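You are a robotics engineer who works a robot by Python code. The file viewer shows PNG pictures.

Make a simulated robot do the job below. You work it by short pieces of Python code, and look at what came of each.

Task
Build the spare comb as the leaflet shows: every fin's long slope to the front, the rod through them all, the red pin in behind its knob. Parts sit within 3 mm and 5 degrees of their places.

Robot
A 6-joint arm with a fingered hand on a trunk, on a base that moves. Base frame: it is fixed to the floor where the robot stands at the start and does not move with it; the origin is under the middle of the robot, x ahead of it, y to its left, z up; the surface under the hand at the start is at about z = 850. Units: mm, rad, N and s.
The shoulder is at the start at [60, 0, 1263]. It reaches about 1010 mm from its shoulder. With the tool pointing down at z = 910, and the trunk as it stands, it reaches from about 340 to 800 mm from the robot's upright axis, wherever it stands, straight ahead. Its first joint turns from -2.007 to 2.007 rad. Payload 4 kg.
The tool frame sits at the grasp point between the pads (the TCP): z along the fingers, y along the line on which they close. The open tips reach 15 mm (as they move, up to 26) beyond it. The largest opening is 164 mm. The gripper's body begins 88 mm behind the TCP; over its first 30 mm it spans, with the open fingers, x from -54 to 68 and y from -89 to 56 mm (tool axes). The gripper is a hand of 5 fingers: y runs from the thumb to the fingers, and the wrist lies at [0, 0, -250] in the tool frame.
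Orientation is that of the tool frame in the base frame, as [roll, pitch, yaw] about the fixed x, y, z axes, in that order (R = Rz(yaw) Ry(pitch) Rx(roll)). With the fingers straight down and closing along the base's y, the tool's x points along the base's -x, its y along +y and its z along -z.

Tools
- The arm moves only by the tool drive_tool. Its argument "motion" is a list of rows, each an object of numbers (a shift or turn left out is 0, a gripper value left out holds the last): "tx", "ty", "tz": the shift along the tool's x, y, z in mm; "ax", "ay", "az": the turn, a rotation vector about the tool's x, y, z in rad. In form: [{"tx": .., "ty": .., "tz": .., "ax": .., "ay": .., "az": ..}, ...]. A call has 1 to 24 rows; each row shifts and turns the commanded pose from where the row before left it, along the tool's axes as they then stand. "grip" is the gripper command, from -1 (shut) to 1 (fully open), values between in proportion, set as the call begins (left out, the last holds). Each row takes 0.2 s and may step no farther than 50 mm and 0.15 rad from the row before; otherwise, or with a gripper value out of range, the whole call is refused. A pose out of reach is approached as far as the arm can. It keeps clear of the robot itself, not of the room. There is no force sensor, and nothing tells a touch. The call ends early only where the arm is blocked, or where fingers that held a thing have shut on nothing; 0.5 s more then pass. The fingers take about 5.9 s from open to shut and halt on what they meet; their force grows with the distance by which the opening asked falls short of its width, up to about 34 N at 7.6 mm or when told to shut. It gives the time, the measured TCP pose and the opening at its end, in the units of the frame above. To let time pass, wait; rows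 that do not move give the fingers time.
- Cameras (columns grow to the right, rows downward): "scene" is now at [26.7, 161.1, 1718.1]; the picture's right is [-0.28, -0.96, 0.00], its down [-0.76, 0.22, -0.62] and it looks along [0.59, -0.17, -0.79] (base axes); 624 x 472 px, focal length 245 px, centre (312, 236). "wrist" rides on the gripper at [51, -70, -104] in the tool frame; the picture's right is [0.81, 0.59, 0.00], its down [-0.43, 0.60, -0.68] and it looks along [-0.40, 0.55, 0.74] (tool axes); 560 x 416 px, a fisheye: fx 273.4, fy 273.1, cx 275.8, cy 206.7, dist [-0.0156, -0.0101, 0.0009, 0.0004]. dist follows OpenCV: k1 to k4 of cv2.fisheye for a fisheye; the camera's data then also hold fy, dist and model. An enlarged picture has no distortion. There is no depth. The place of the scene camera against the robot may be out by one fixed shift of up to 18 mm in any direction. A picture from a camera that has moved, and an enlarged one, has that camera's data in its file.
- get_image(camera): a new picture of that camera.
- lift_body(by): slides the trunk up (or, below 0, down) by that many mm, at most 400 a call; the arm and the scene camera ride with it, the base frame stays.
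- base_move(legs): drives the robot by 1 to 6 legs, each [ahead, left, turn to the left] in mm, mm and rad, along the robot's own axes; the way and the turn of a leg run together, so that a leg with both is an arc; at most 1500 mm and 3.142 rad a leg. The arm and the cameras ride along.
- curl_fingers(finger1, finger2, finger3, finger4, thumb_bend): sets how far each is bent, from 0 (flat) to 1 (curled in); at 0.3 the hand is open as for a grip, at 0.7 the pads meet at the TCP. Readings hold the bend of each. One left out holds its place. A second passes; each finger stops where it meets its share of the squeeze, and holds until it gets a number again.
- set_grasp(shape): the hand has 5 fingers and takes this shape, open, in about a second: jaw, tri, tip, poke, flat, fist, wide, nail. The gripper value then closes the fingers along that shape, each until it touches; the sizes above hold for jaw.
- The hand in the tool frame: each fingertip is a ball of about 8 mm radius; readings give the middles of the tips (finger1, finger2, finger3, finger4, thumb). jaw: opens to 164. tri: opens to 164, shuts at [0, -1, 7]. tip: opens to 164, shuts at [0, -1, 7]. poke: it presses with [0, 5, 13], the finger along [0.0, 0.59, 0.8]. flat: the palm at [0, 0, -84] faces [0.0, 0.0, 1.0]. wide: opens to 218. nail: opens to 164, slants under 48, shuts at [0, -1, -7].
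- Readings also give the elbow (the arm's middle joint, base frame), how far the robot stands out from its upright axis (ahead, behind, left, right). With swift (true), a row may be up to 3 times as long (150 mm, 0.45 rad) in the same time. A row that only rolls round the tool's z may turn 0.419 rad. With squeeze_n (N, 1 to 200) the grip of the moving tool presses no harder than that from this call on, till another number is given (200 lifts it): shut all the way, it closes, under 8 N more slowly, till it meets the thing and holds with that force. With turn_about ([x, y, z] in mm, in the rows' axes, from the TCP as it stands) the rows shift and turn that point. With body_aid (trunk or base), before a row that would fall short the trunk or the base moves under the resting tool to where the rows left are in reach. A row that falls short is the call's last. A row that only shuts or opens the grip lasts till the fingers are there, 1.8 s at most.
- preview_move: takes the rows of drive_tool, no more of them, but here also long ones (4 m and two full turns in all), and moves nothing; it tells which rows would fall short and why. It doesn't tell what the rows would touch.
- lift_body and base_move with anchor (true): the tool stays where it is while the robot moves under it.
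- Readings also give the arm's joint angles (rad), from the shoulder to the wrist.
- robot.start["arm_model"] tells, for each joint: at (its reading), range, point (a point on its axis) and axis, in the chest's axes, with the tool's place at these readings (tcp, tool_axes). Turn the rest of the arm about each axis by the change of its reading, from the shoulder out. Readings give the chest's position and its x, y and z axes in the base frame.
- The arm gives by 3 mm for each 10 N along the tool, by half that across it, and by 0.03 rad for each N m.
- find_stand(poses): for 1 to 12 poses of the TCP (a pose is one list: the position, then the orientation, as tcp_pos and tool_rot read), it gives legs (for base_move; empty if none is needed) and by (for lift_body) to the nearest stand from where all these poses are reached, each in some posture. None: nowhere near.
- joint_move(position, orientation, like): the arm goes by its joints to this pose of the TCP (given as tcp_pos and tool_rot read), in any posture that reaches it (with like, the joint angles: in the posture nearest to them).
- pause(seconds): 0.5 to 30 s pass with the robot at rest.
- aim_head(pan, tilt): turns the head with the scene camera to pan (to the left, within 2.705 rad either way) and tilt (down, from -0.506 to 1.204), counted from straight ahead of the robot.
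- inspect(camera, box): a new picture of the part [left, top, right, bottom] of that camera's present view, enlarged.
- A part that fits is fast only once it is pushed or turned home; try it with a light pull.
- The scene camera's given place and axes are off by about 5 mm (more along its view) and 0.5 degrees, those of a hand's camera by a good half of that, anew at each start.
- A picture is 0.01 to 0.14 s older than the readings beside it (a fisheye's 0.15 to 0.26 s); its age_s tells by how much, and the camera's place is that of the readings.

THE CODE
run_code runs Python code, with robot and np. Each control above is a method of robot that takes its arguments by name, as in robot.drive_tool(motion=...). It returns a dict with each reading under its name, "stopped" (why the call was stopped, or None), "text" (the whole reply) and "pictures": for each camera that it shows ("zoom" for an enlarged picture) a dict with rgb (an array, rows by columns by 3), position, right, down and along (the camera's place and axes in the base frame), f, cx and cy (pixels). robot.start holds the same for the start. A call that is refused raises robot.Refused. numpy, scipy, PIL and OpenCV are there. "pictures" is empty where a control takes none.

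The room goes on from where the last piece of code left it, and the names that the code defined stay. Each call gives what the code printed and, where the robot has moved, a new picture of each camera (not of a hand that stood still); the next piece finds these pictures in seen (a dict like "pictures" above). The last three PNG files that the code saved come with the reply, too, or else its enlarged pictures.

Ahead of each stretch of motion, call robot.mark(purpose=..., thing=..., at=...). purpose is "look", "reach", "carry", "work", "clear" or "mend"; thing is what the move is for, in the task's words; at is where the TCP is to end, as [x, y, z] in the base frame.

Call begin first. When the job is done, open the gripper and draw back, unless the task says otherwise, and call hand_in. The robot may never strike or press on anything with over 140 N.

Request:
begin()

```text
The code runs in /workdir/runs/start0.
time: 0.0
tcp_pos: [505.6, -129.9, 1118.7]
tool_rot: [-3.141, 0.0, 3.141]
opening: 164.1
shape: jaw
bend: [0.3, 0.3, 0.3, 0.3, 0.3]
fingertips: [[85.2, -28.0, 6.8], [53.4, 73.2, 6.8], [-53.5, 72.7, 7.1], [-85.4, -28.3, 7.4], [-0.9, -89.9, 7.4]]
joint angles: [0.286, 0.248, 0.0, 2.007, 0.0, 0.887, -1.857]
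elbow: [179.3, -36.1, 1592.8]
trunk travel left (down, up): [-791.0, 199.0]
robot x, y, heading: [-2.7, 2.2, -0.001]
stands out: [601.0, 308.0, 308.0, 308.0]
chest position: [2.8, 0.5, 1261.8]
chest axes: [[1.0, 0.0, -0.0011], [0.0, 1.0, -0.0004], [0.0011, 0.0004, 1.0]]
head pan, tilt: [-0.286, 0.906]
at 0 s; pictures: scene, wrist
```

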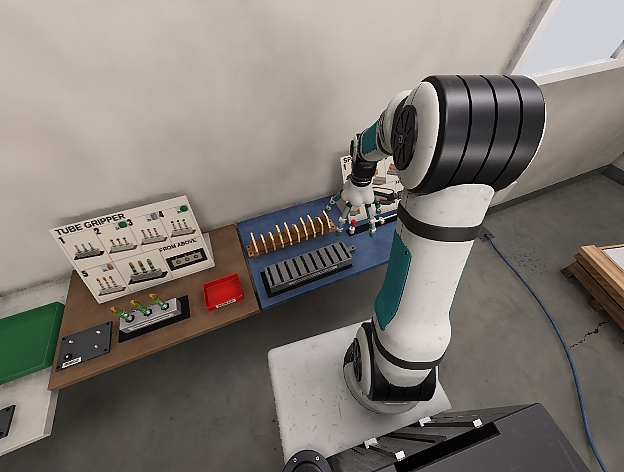

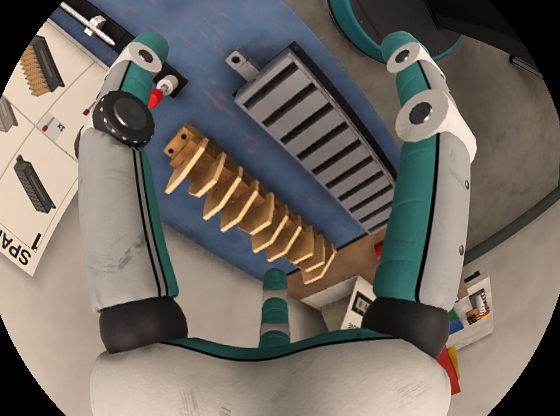

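```python
from PIL import Image
print(robot.start.keys())
print(robot.start['arm_model'])
r=robot.inspect(camera='scene',box=[235,185,395,305])
p=r['pictures']['zoom']; print({k:v for k,v in p.items() if k!='rgb'}, p['rgb'].shape)
r=robot.inspect(camera='scene',box=[320,140,420,240])
r=robot.inspect(camera='wrist',box=[0,0,200,290])
```

```text
dict_keys(['stopped', 'text', 'time', 'tcp_pos', 'tool_rot', 'opening', 'shape', 'bend', 'fingertips', 'joint angles', 'elbow', 'trunk travel left (down, up)', 'robot x, y, heading', 'stands out', 'chest position', 'chest axes', 'head pan, tilt', 'pictures', 'arm_model'])
{'at': [0.28623, 0.24836, 0.0, 2.00678, -0.00017, 0.88663, -1.85703], 'range': [[-1.95477, 1.95477], [-0.31416, 2.70526], [0.0, 0.0], [0.03491, 2.56563], [-2.86234, 2.86234], [-1.41372, 1.41372], [-3.00197, 3.00197]], 'point': [[58.7, -0.5, -99.6], [58.6, -0.5, 0.4], [83.4, -7.9, 103.0], [177.6, -35.8, 332.9], [297.4, -71.0, 281.4], [502.0, -131.1, 107.9], [502.0, -131.1, 37.9]], 'axis': [[0.0011, 0.0004, -1.0], [0.2824, 0.9593, 0.0007], [0.0, 0.0, 0.0], [0.2824, 0.9593, 0.0007], [0.744, -0.2186, -0.6314], [0.2824, 0.9593, 0.0006], [0.001, 0.0004, -1.0]], 'slides': [False, False, False, False, False, False, False], 'tcp': [502.2, -131.0, -142.2], 'tool_axes': [[-1.0, -0.0001, -0.001], [-0.0001, 1.0, 0.0004], [0.001, 0.0004, -1.0]]}
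{'position': array([  26.7,  161.1, 1718.1]), 'right': array([-2.826e-01, -9.592e-01,  7.000e-04]), 'down': array([-0.7561,  0.2223, -0.6156]), 'along': array([ 0.5903, -0.1745, -0.7881]), 'f': 957.0, 'cx': 300.3, 'cy': 200.9, 'age_s': 0.045} (472, 624, 3)
at 0 s; pictures: 002_zoom.png, 003_zoom.png, 004_zoom.png
```

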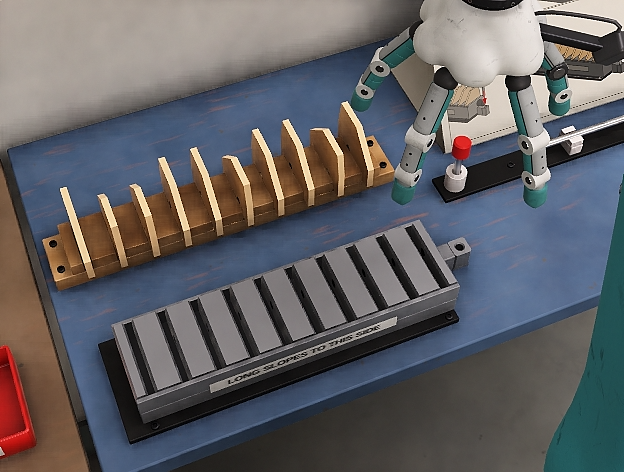

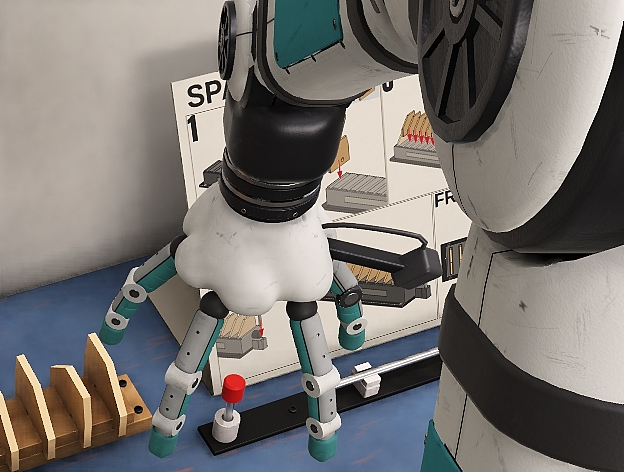

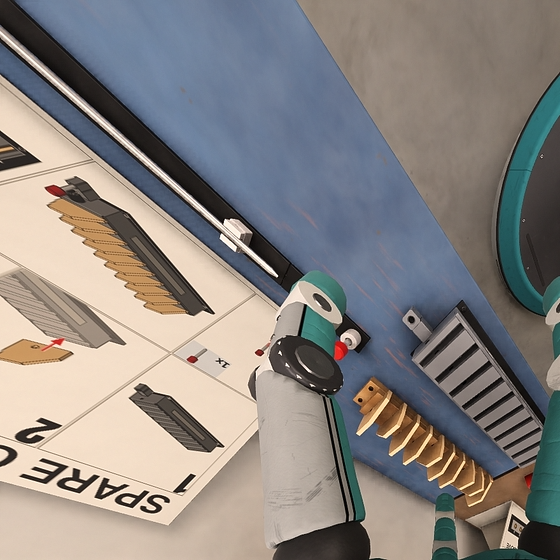

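```python
import cv2, pickle
def zoom(cam,box,name=None,scale=1):
    r=robot.inspect(camera=cam,box=box)
    p=r['pictures']['zoom']
    if name:
        im=Image.fromarray(p['rgb'])
        if scale!=1: im=im.resize((int(im.width*scale),int(im.height*scale)),Image.LANCZOS)
        im.save(name)
    return p
Z={}
Z['a']=zoom('scene',[242,220,298,262],'a.png',2)
Z['b']=zoom('scene',[288,205,344,247],'b.png',2)
Z['c']=zoom('wrist',[150,110,350,300],'c.png',2)
for k in Z: print({kk:v for kk,v in Z[k].items() if kk!='rgb'})
```

```text
{'position': array([  26.7,  161.1, 1718.1]), 'right': array([-2.826e-01, -9.592e-01,  7.000e-04]), 'down': array([-0.7561,  0.2223, -0.6156]), 'along': array([ 0.5903, -0.1745, -0.7881]), 'f': 2734.4, 'cx': 780.0, 'cy': 180.3, 'age_s': 0.045}
{'position': array([  26.7,  161.1, 1718.1]), 'right': array([-2.826e-01, -9.592e-01,  7.000e-04]), 'down': array([-0.7561,  0.2223, -0.6156]), 'along': array([ 0.5903, -0.1745, -0.7881]), 'f': 2734.4, 'cx': 267.4, 'cy': 347.4, 'age_s': 0.045}
{'position': array([ 455.1, -199.9, 1223.6]), 'right': array([-8.095e-01,  5.870e-01,  7.000e-04]), 'down': array([0.4328, 0.596 , 0.6763]), 'along': array([ 0.3966,  0.5478, -0.7365]), 'f': 685.9, 'cx': 359.6, 'cy': 285.2, 'age_s': 0.225}
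at 0 s; pictures: a.png, b.png, c.png
```

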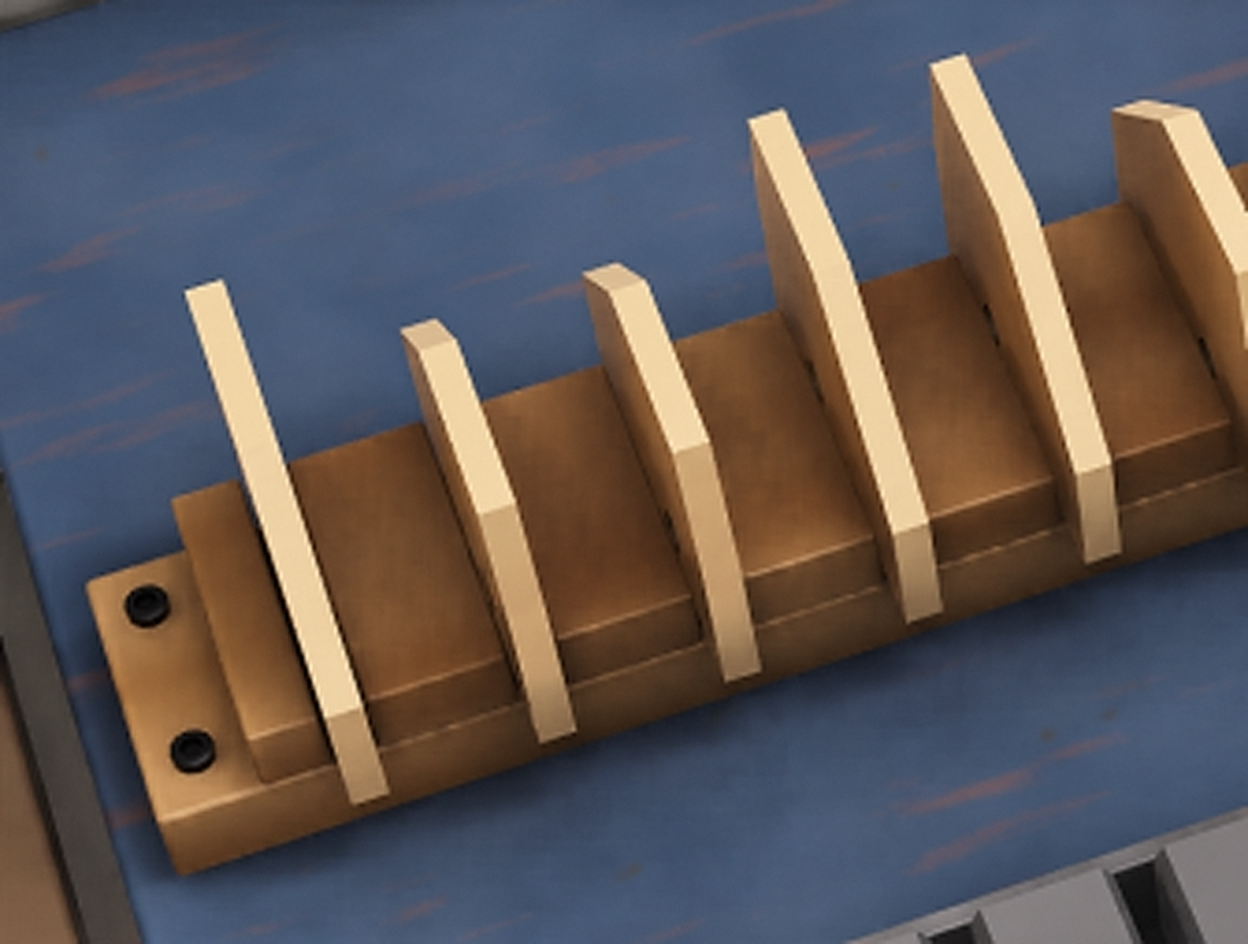

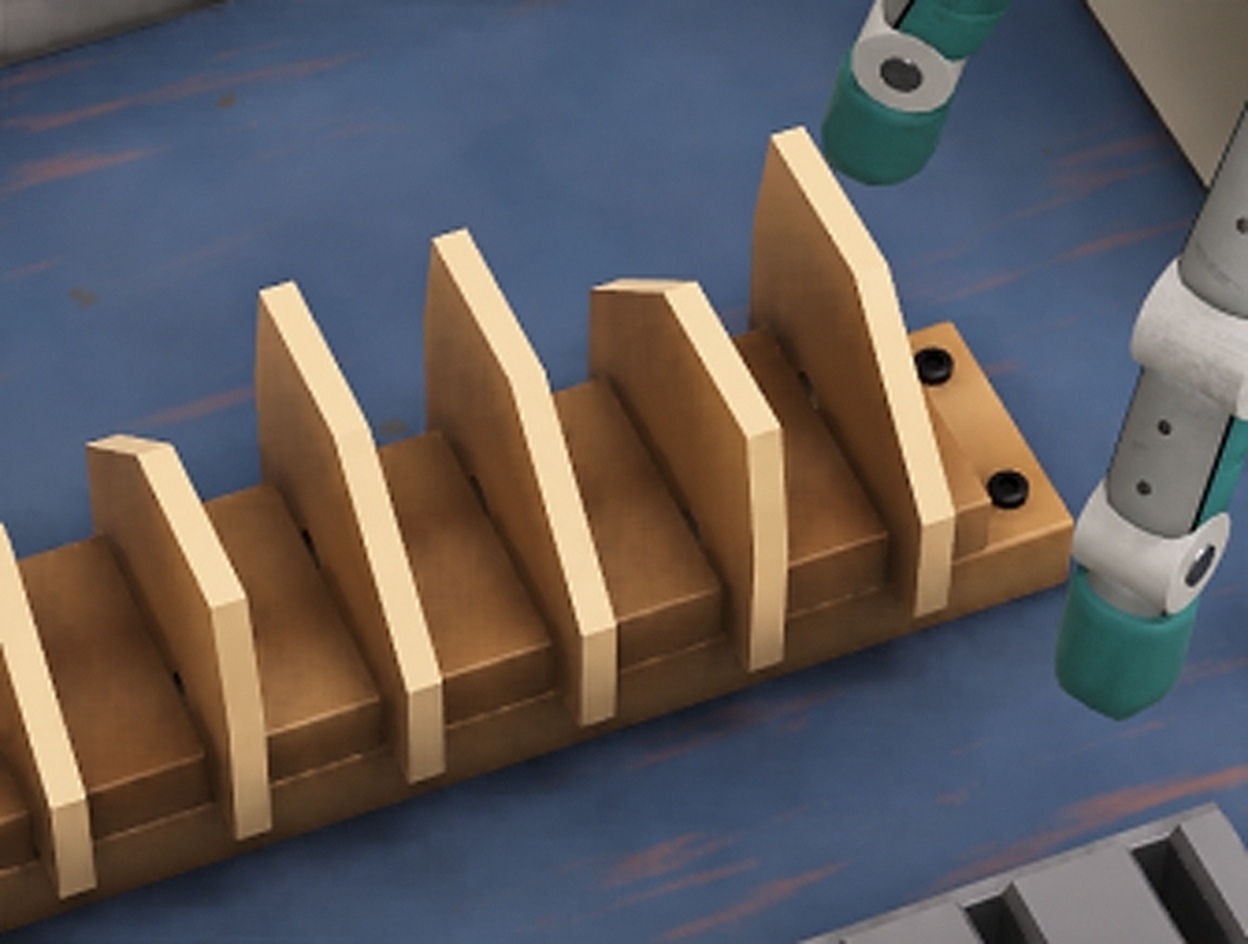

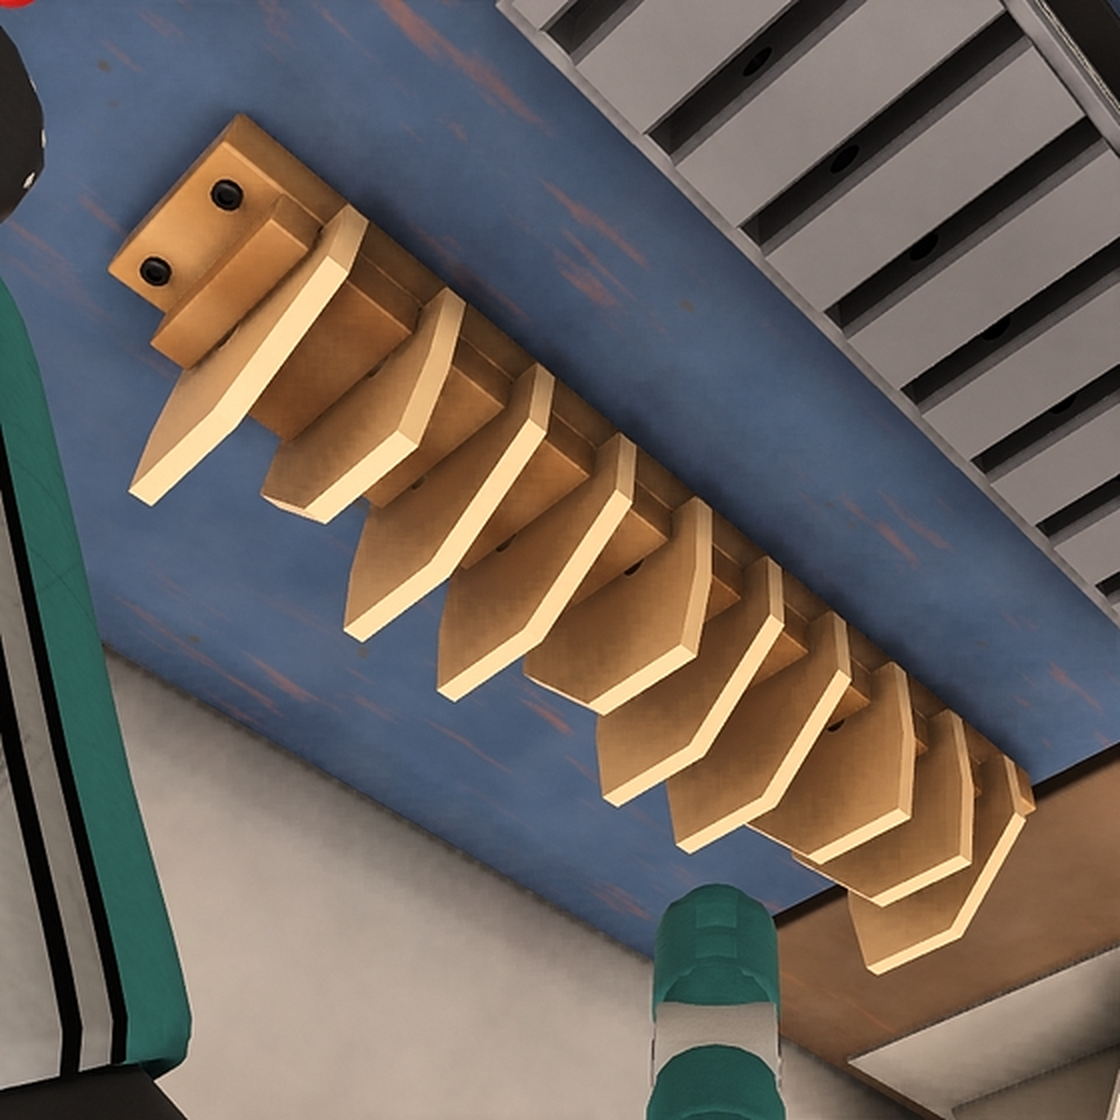

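```python
Z['d']=zoom('scene',[255,255,315,300],'a.png',2)
Z['e']=zoom('scene',[302,235,362,280],'b.png',2)
Z['f']=zoom('wrist',[215,30,410,245],'c.png',2)
```

```text
at 0 s; pictures: a.png, b.png, c.png
```

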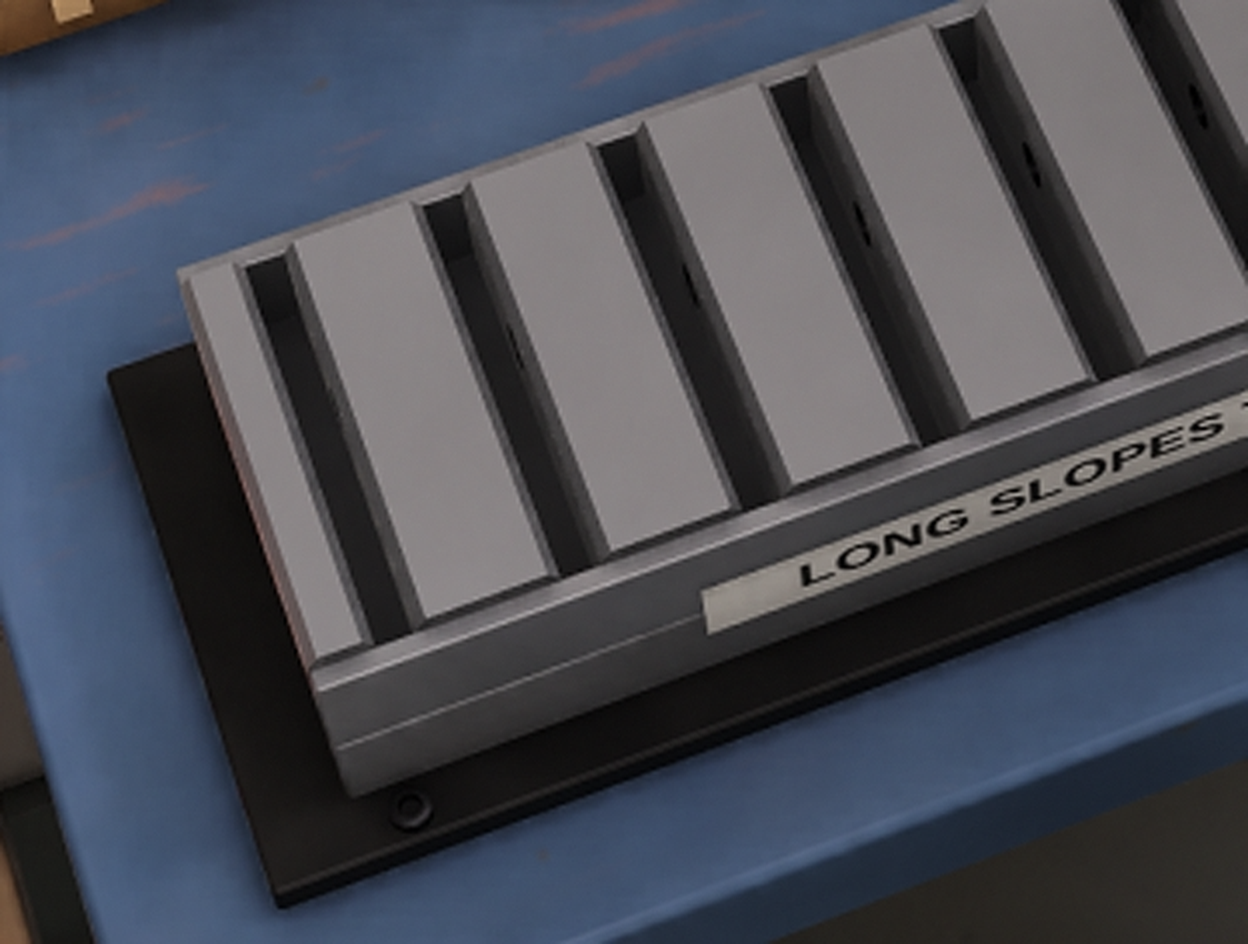

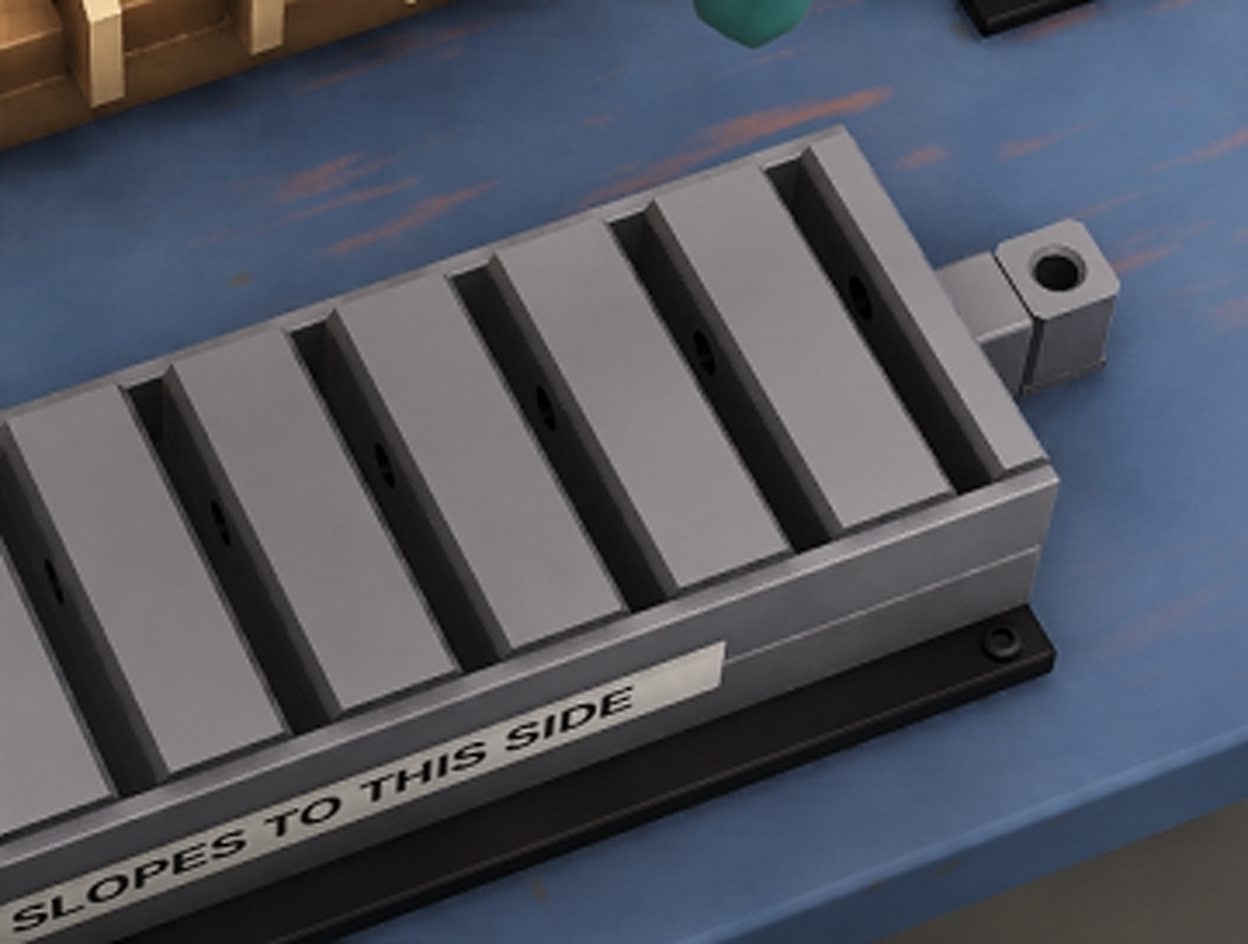

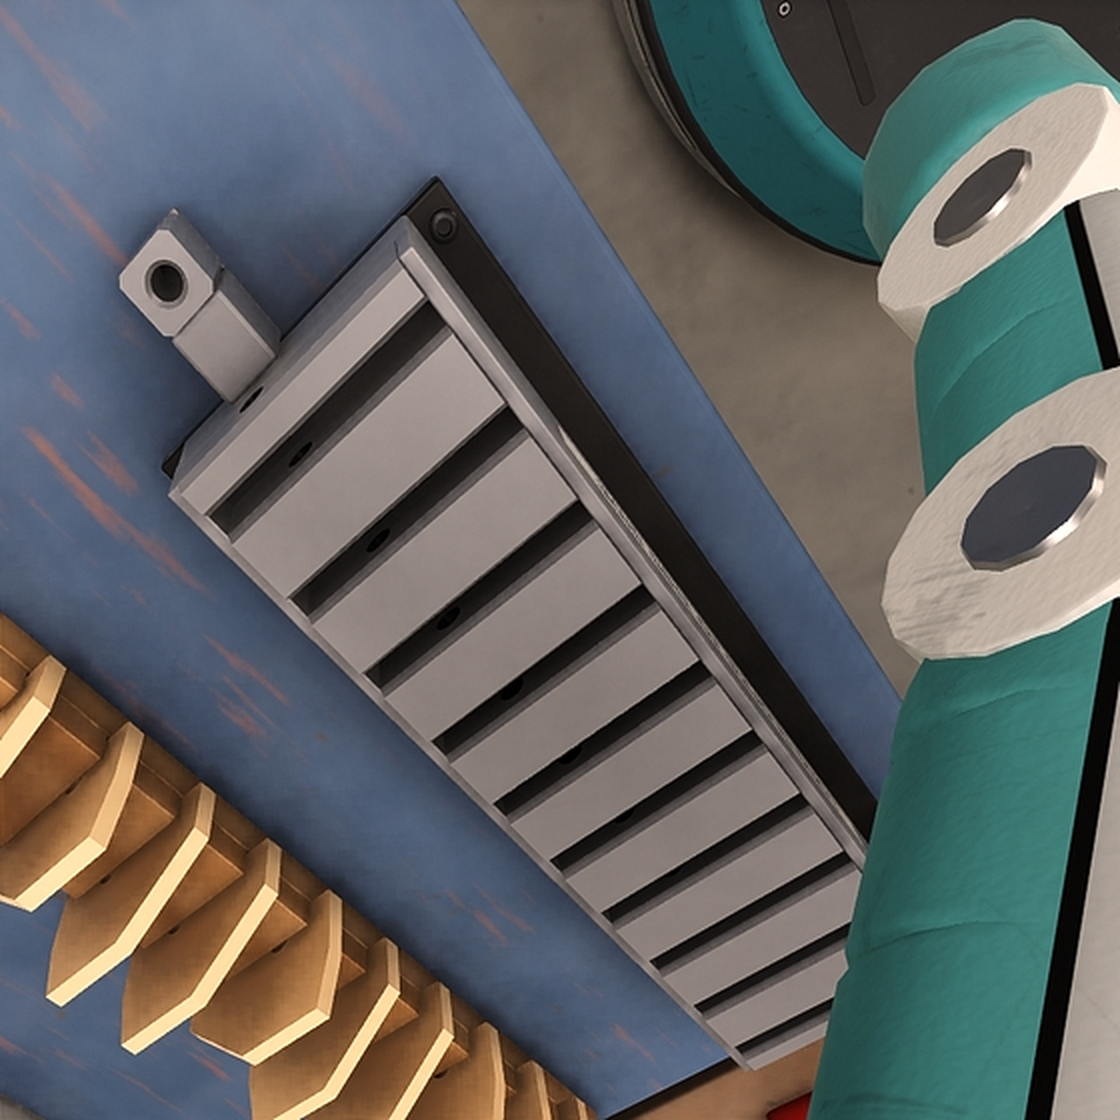

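```python
Z['g']=zoom('scene',[345,150,405,195],'a.png',2)
Z['h']=zoom('scene',[345,190,405,240],'b.png',2)
Z['i']=zoom('wrist',[0,0,130,150],'c.png',2)
```

```text
at 0 s; pictures: a.png, b.png, c.png
```

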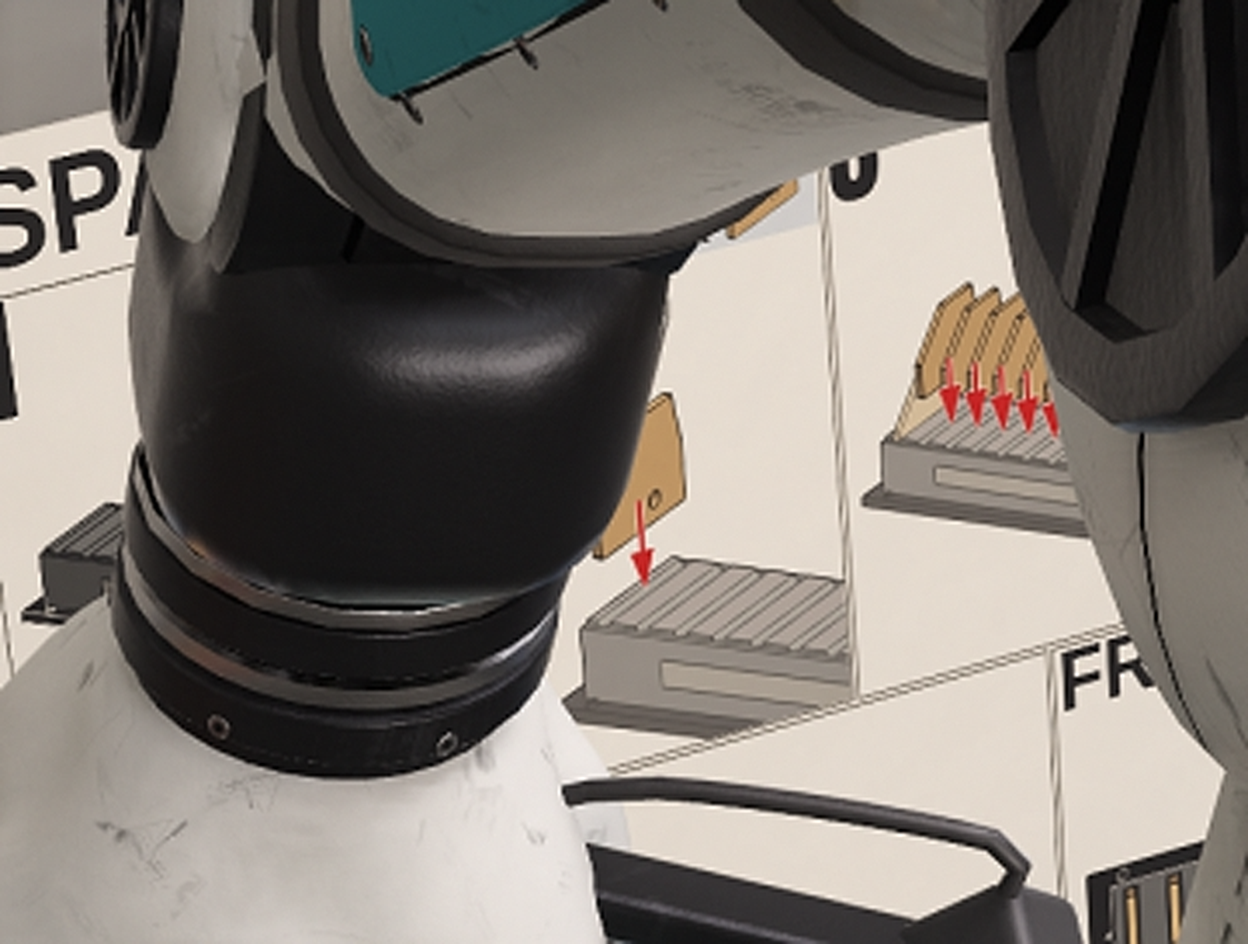

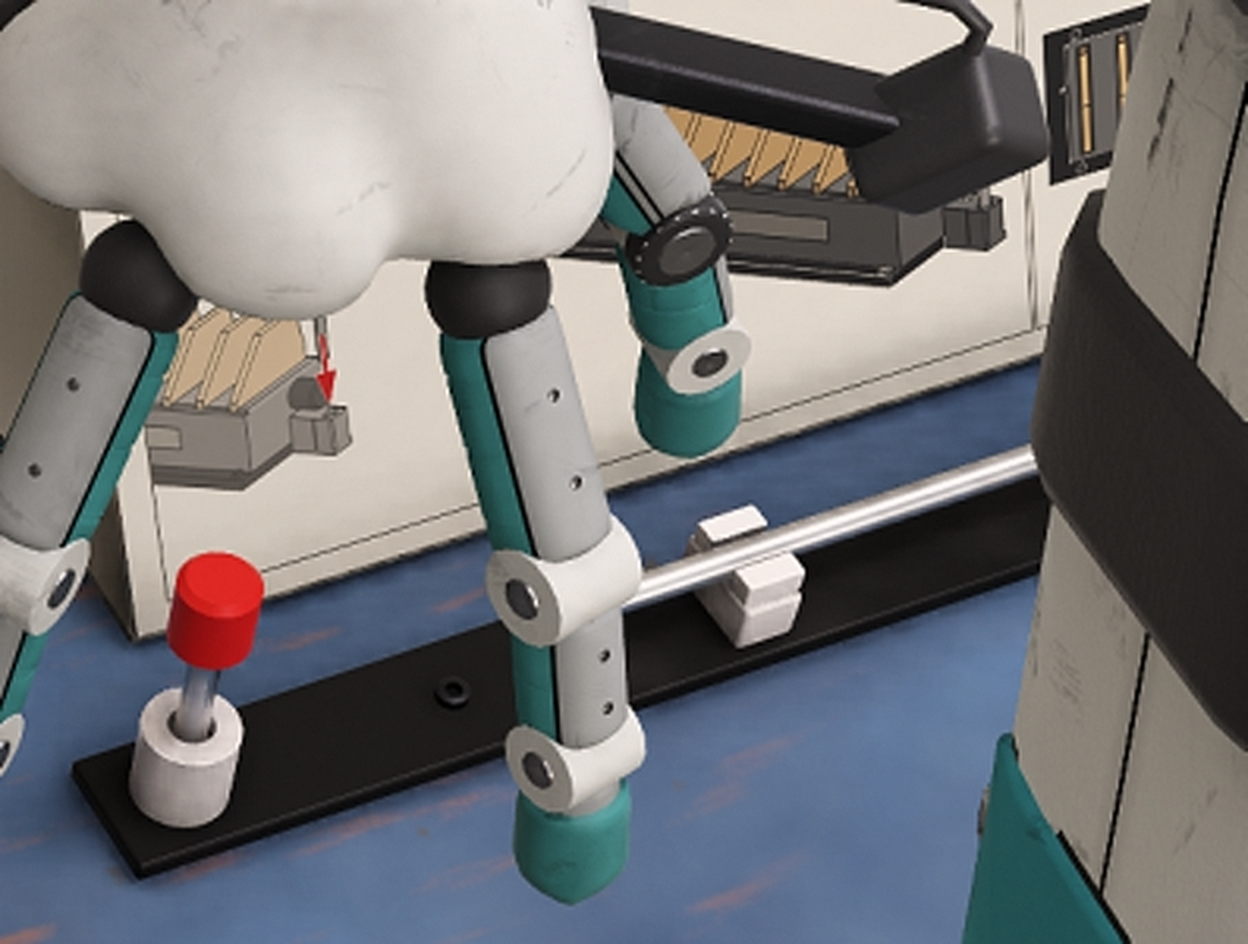

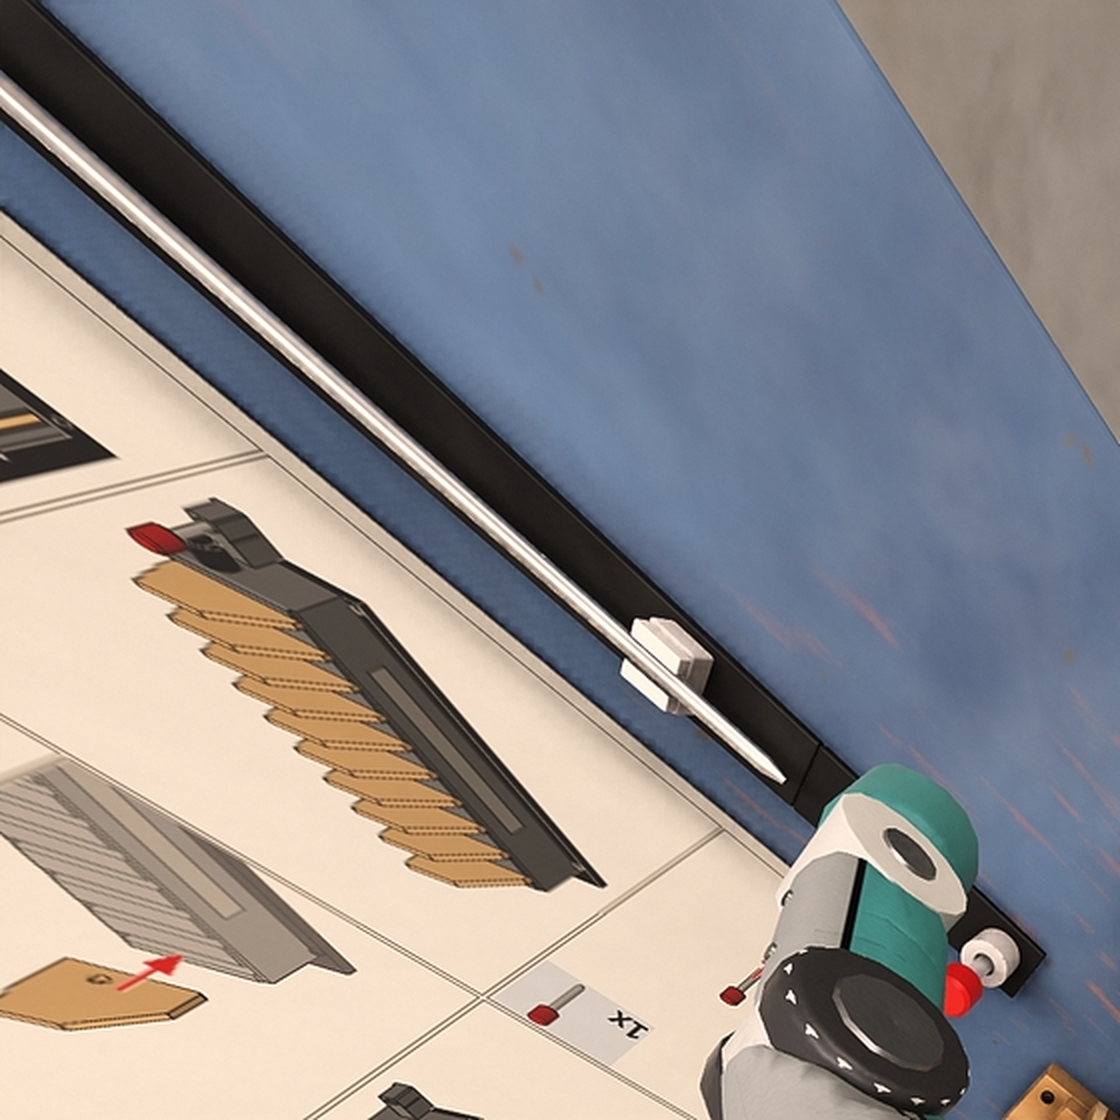

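```python
np.set_printoptions(precision=2,suppress=True,linewidth=160)
def ray(p,u,v,s=2):
    d=p['along']+p['right']*(u/s-p['cx'])/p['f']+p['down']*(v/s-p['cy'])/p['f']
    return np.array(p['position'],float),d/np.linalg.norm(d)
def tri(*rs):
    A=np.zeros((3,3));b=np.zeros(3)
    for o,d in rs:
        M=np.eye(3)-np.outer(d,d);A+=M;b+=M@o
    X=np.linalg.solve(A,b)
    return X,[np.round((np.eye(3)-np.outer(d,d))@(X-o),1) for o,d in rs]
def onz(p,u,v,z,s=2):
    o,d=ray(p,u,v,s);return o+d*(z-o[2])/d[2]
def proj(p,X,s=2):
    X=np.asarray(X,float)-p['position']
    zz=X@p['along']
    return np.stack([(X@p['right']/zz*p['f']+p['cx'])*s,(X@p['down']/zz*p['f']+p['cy'])*s],-1)
pairs={
'f10 back top R':('b',802,127,'c',130,490),
'f10 back top L':('b',772,135,'c',151,505),
'f10 front top R':('b',888,265,'c',213,412),
'f10 front top L':('b',857,273,'c',235,428),
'f10 slope end R':('b',953,516,'c',327,255),
'f10 slope end L':('b',922,524,'c',349,271),
'f10 bot R':('b',947,608,'c',347,204),
'f10 bot L':('b',916,617,'c',369,221),
'f9 front top R':('b',780,428,'c',398,431),
'f9 front top L':('b',748,436,'c',418,446),
'f9 back top R':('b',696,283,'c',307,509),
'f9 back top L':('b',665,291,'c',326,523),
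'f9 bot R':('b',782,662,'c',446,286),
'f9 back slope R':('b',620,281,'c',261,493),
'f4 back top L':('a',749,121,'c',691,853),
'f4 back top R':('a',783,110,'c',677,843),
'f1 back top L':('a',186,290,'c',878,974),
'f1 back top R':('a',222,280,'c',867,966),
'rack screw back':('b',933,364,'c',155,272),
'rack screw front':('b',1008,487,'c',226,195),
'pin hole':('e',1057,269,'f',165,284),
'comb plate FR':('e',1055,652,'f',437,177),
'comb screw':('e',1002,640,'f',443,226),
'slot10 L back':('e',761,167,'f',231,546),
'slot10 L front':('e',951,489,'f',451,335),
'slot9 L back':('e',606,221,'f',313,627),
'slot9 L front':('e',789,547,'f',527,435),
}
for k,(a,u,v,b,u2,v2) in pairs.items():
    X,e=tri(ray(Z[a],u,v),ray(Z[b],u2,v2));print(k,X,e[0])
```

```text
f10 back top R [ 728.65 -102.05  935.06] [-3.5  0.1 -3.2]
f10 back top L [727.64 -95.49 935.78] [-3.4  0.1 -3.1]
f10 front top R [ 687.72 -106.39  937.  ] [-3.4 -0.3 -2.8]
f10 front top L [686.77 -99.79 937.61] [-3.5 -0.3 -2.9]
f10 slope end R [ 651.31 -110.36  901.89] [-4.  -1.2 -2.7]
f10 slope end L [ 650.   -103.68  902.75] [-4.3 -1.3 -2.9]
f10 bot R [ 650.65 -110.73  874.73] [-3.8 -1.3 -2.4]
f10 bot L [ 648.98 -103.7   876.06] [-4.  -1.4 -2.5]
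f9 front top R [653.21 -73.82 937.77] [-3.8 -0.7 -2.8]
f9 front top L [652.4  -67.32 938.21] [-3.9 -0.7 -3. ]
f9 back top R [693.18 -69.41 936.98] [-3.7 -0.3 -3.1]
f9 back top L [692.47 -62.98 937.37] [-3.7 -0.3 -3.1]
f9 bot R [646.9  -75.27 874.37] [-4.  -1.3 -2.6]
f9 back slope R [729.48 -65.7  900.35] [-3.7 -0.2 -3.2]
f4 back top L [701.44 118.17 938.53] [-3.8 -0.1 -3.3]
f4 back top R [702.72 111.51 937.81] [-3.9 -0.1 -3.4]
f1 back top L [689.64 224.16 939.09] [-4.  -0.2 -3.5]
f1 back top R [690.59 217.6  938.5 ] [-4.  -0.2 -3.5]
rack screw back [ 712.74 -128.6   873.52] [-3.9 -0.7 -2.9]
rack screw front [ 676.23 -132.46  874.8 ] [-4.1 -1.2 -2.7]
pin hole [ 538.2  -170.23  886.84] [-3.5 -2.9 -1.1]
comb plate FR [ 466.75 -143.98  867.24] [-3.5 -3.5 -0.6]
comb screw [ 471.26 -134.24  869.04] [-3.4 -3.2 -0.7]
slot10 L back [ 561.61 -112.79  911.89] [-3.3 -1.9 -1.6]
slot10 L front [ 480.63 -121.49  913.8 ] [-3.4 -2.8 -0.9]
slot9 L back [557.51 -79.12 912.26] [-3.3 -1.7 -1.7]
slot9 L front [477.51 -88.47 912.34] [-3.7 -2.9 -1.2]
at 0 s; pictures: none, as the robot has not moved
```

```python
from scipy.spatial.transform import Rotation as Rot
S0=robot.start['pictures']['scene'];W0=robot.start['pictures']['wrist']
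print({k:v for k,v in W0.items() if k!='rgb'})
for nm,(u,v) in {'table back-left':(236.5,222.5),'table back':(325,197),'front left':(261,310),'front':(385,263)}.items():
    print(nm,onz(S0,u,v,860,1))
print('pin base',onz(Z['h'],185,790,866),'leaflet corner',onz(Z['h'],135,640,860),onz(Z['h'],1040,355,860))
print('wrist table back',onz(Z['c'],110,648,850),onz(Z['c'],650,960,850))
Z['w0a']=zoom('wrist',[218,38,328,148],'a.png',2)
Z['w0b']=zoom('wrist',[300,130,410,240],'b.png',2)
Z['w0c']=zoom('wrist',[250,195,345,290],'c.png',2)
Z['w0d']=zoom('wrist',[155,120,270,235])
r=robot.get_image(camera='wrist');print(r['text'])
```

```text
{'position': array([ 455.1, -199.9, 1223.6]), 'right': array([-0.81,  0.59,  0.  ]), 'down': array([0.43, 0.6 , 0.68]), 'along': array([ 0.4 ,  0.55, -0.74]), 'f': 273.4, 'cx': 275.8, 'cy': 206.7, 'fy': 273.1, 'dist': array([-0.02, -0.01,  0.  ,  0.  ]), 'model': 'fisheye', 'age_s': 0.225}
table back-left [844.3  284.37 860.  ]
table back [ 891.34 -162.93  860.  ]
front left [397.68 242.06 860.  ]
front [ 450.97 -275.54  860.  ]
pin base [ 637.44 -204.5   866.  ] leaflet corner [ 689.1  -213.18  860.  ] [ 713.72 -472.67  860.  ]
wrist table back [872.56 -28.31 850.  ] [839.6  271.82 850.  ]
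taken
at 0 s; pictures: a.png, b.png, c.png
```

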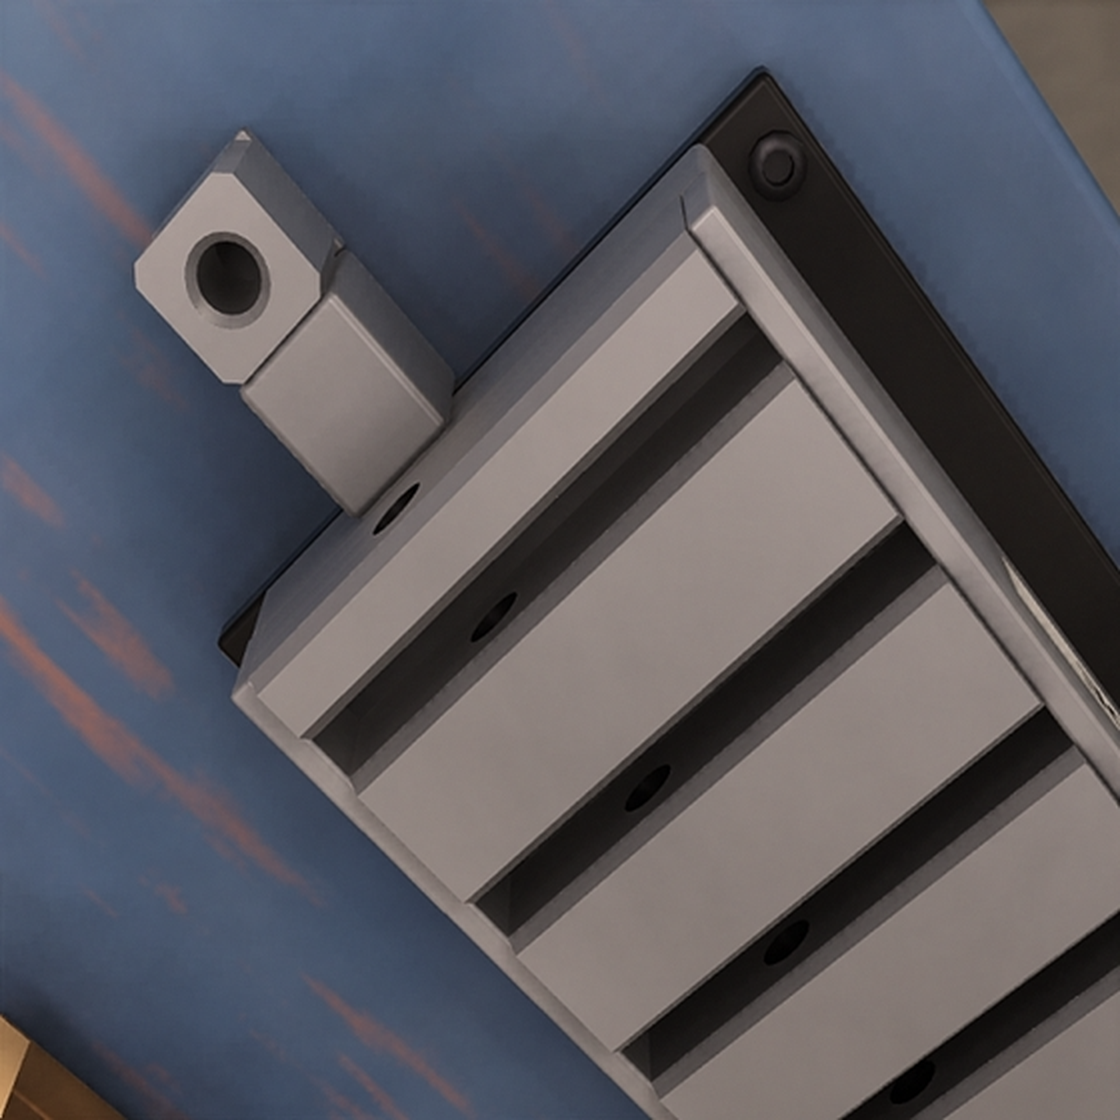

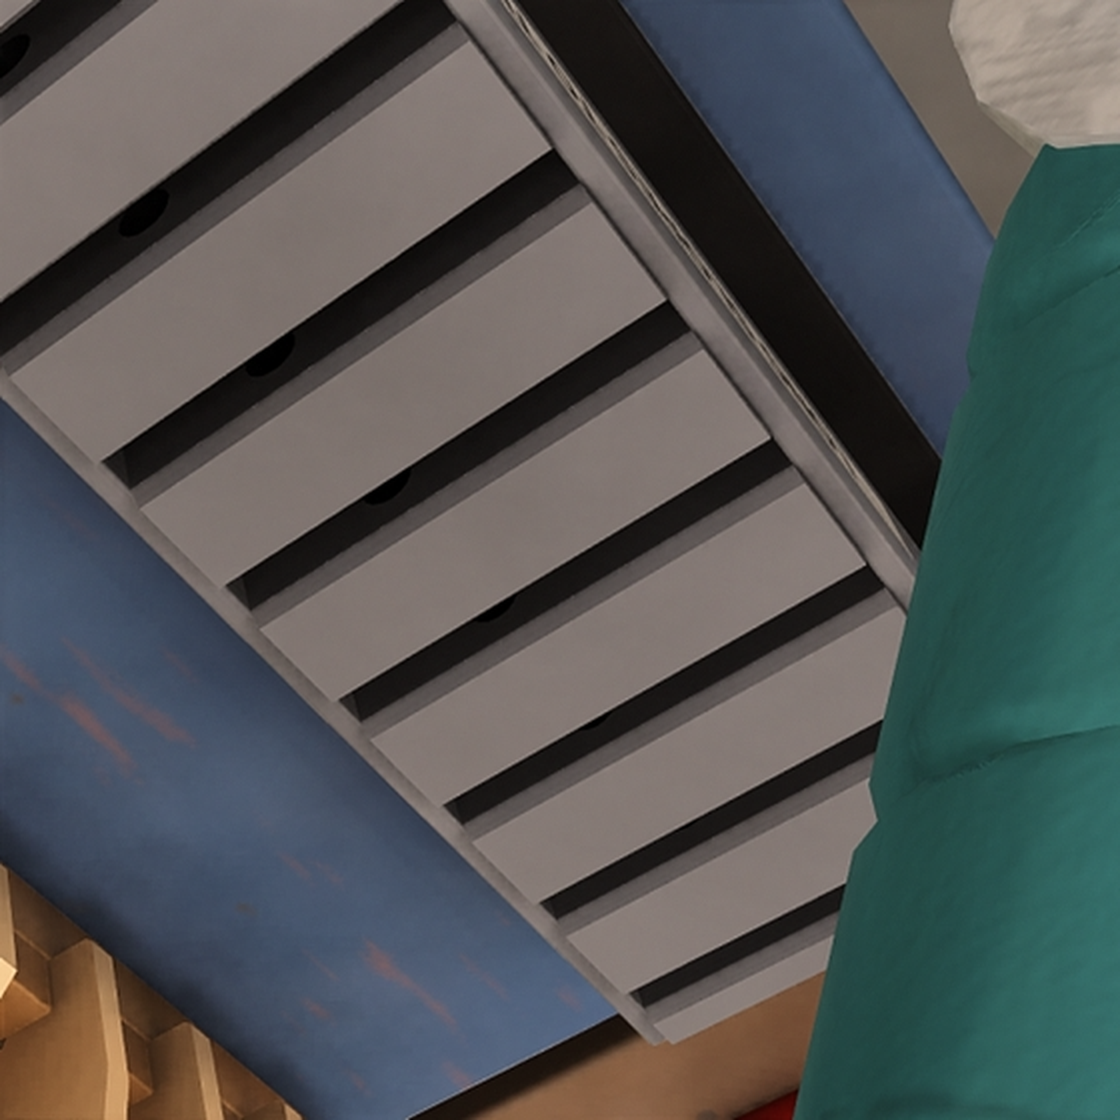

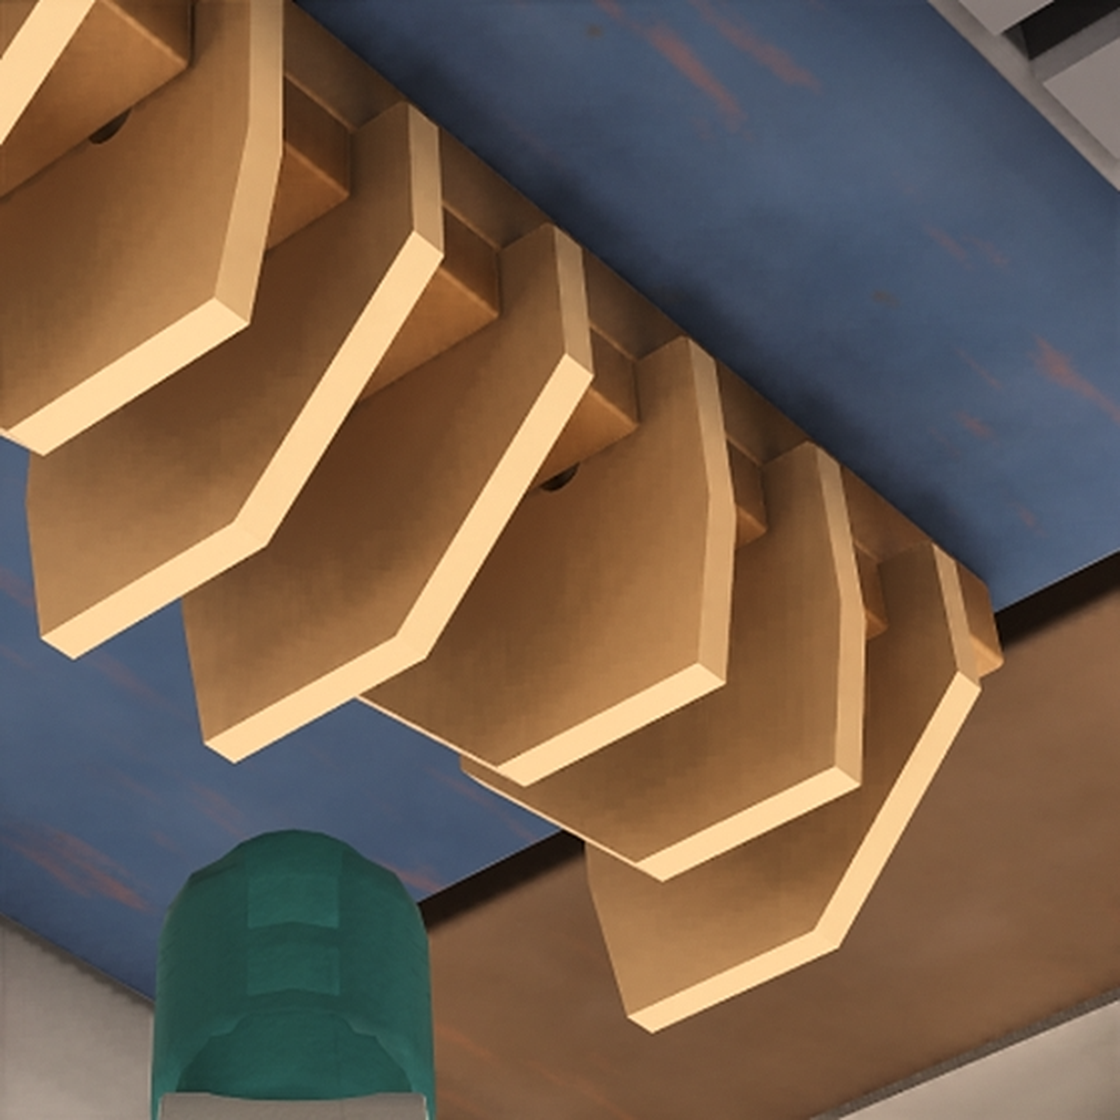

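```python
from scipy.spatial.transform import Slerp
def Rz(a): return Rot.from_euler('z',a).as_matrix()
RD=np.diag([-1.,1,-1])
def Rdown(yaw): return Rz(yaw)@RD
def Rof(r): return Rot.from_euler('xyz',r['tool_rot']).as_matrix()
ST={'p':np.array(robot.start['tcp_pos'],float),'R':Rof(robot.start),'last':robot.start}
def g_of(op): return float(np.clip(op/82.-1,-1,1))
def rows_from(poses):
    p,R=ST['p'].copy(),ST['R'].copy();rows=[]
    for q,Q in poses:
        t=R.T@(q-p);a=Rot.from_matrix(R.T@Q).as_rotvec()
        rows.append(dict(tx=float(t[0]),ty=float(t[1]),tz=float(t[2]),ax=float(a[0]),ay=float(a[1]),az=float(a[2])))
        p,R=q,Q
    return rows
def report(r):
    e=np.array(r['tcp_pos'])-ST['p'];er=Rot.from_matrix(Rof(r)@ST['R'].T).as_rotvec()
    print('t',r['time'],'tcp',r['tcp_pos'],'err',e,'rot err mrad',er*1000,'open',r['opening'],'stopped',r['stopped'])
def run(poses,**kw):
    r=None
    for i in range(0,len(poses),24):
        ch=poses[i:i+24]
        r=robot.drive_tool(motion=rows_from(ch),**kw)
        ST['p'],ST['R']=np.array(ch[-1][0],float),ch[-1][1].copy();ST['last']=r
        report(r)
        if r['stopped']:
            print(r['text']);break
    return r
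def ease(n,k=0.25):
    t=np.linspace(0,1,1001);v=np.minimum(1,np.minimum(t/k+0.15,(1-t)/k+0.15));s=np.cumsum(v);s=(s-s[0])/(s[-1]-s[0])
    return np.interp(np.arange(1,n+1)/n,t,s)
def line(q,Q=None,step=35,astep=0.11,n=None,p0=None,R0=None):
    p=ST['p'] if p0 is None else p0;R=ST['R'] if R0 is None else R0
    q=np.array(q,float);Q=R if Q is None else Q
    rv=Rot.from_matrix(Q@R.T).as_rotvec()
    if n is None: n=max(1,int(np.ceil(max(np.linalg.norm(q-p)/step,np.linalg.norm(rv)/astep))))
    return [(p+(q-p)*s,Rot.from_rotvec(rv*s).as_matrix()@R) for s in ease(n)]
tgt=np.array([660,218,1000.])
P=line(tgt,Rdown(np.radians(6.7)),n=22)
print(robot.preview_move(motion=rows_from(P))['text'])
robot.mark(purpose='reach',thing='first fin',at=tgt.tolist())
r=robot.set_grasp(shape='tri');print(r['text'])
r=run(P,grip=g_of(18));print(r['text'])
```

```text
every row is in reach
fingertips at the last pose, as now bent (base frame): [[577.0, 180.0, 994.0], [597.0, 284.0, 994.0], [702.0, 296.0, 994.0], [746.0, 200.0, 994.0], [668.0, 128.0, 994.0]]
time: 0.9
tcp_pos: [505.6, -130.2, 1118.8]
tool_rot: [-3.139, 0.0, 3.141]
opening: 164.1
shape: tri
bend: [0.0, 0.3, 0.3, 0.0, 0.21]
fingertips: [[111.5, -36.3, -8.8], [53.4, 73.2, 6.8], [-53.5, 72.7, 7.1], [-111.4, -35.6, -8.9], [-0.9, -89.9, 7.4]]
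joint angles: [0.286, 0.25, 0.0, 2.005, -0.002, 0.888, -1.857]
elbow: [179.3, -37.6, 1595.8]
trunk travel left (down, up): [-791.0, 199.0]
robot x, y, heading: [-2.7, 2.2, -0.001]
stands out: [629.0, 308.0, 308.0, 308.0]
chest position: [2.8, 0.5, 1261.8]
chest axes: [[1.0, 0.0, -0.0011], [0.0, 1.0, -0.0004], [0.0011, 0.0004, 1.0]]
head pan, tilt: [-0.286, 0.906]
t 6.3 tcp [657.5, 217.9, 1001.2] err [-2.5 -0.1  1.2] rot err mrad [-2.57 -0.3   0.66] open 17.4 stopped None
time: 6.3
tcp_pos: [657.5, 217.9, 1001.2]
tool_rot: [-3.139, 0.0, -3.024]
opening: 17.4
shape: tri
bend: [0.07, 0.66, 0.66, 0.07, 0.66]
fingertips: [[108.9, -35.1, -6.9], [10.2, 14.0, 7.3], [-10.4, 13.7, 7.3], [-109.0, -35.1, -6.5], [-0.2, -17.3, 6.2]]
joint angles: [-0.349, 0.843, 0.0, 1.382, -0.003, 0.913, -1.337]
elbow: [330.6, 97.2, 1469.4]
joints allow a turn about the tool's z of: [4.363, -1.571]
trunk travel left (down, up): [-791.0, 199.0]
robot x, y, heading: [-2.7, 2.2, -0.001]
stands out: [783.0, 308.0, 308.0, 308.0]
chest position: [1.9, 1.1, 1262.1]
chest axes: [[1.0, 0.0, -0.0019], [0.0, 1.0, -0.0017], [0.0019, 0.0017, 1.0]]
head pan, tilt: [-0.286, 0.906]
at 6 s; pictures: scene, wrist
```

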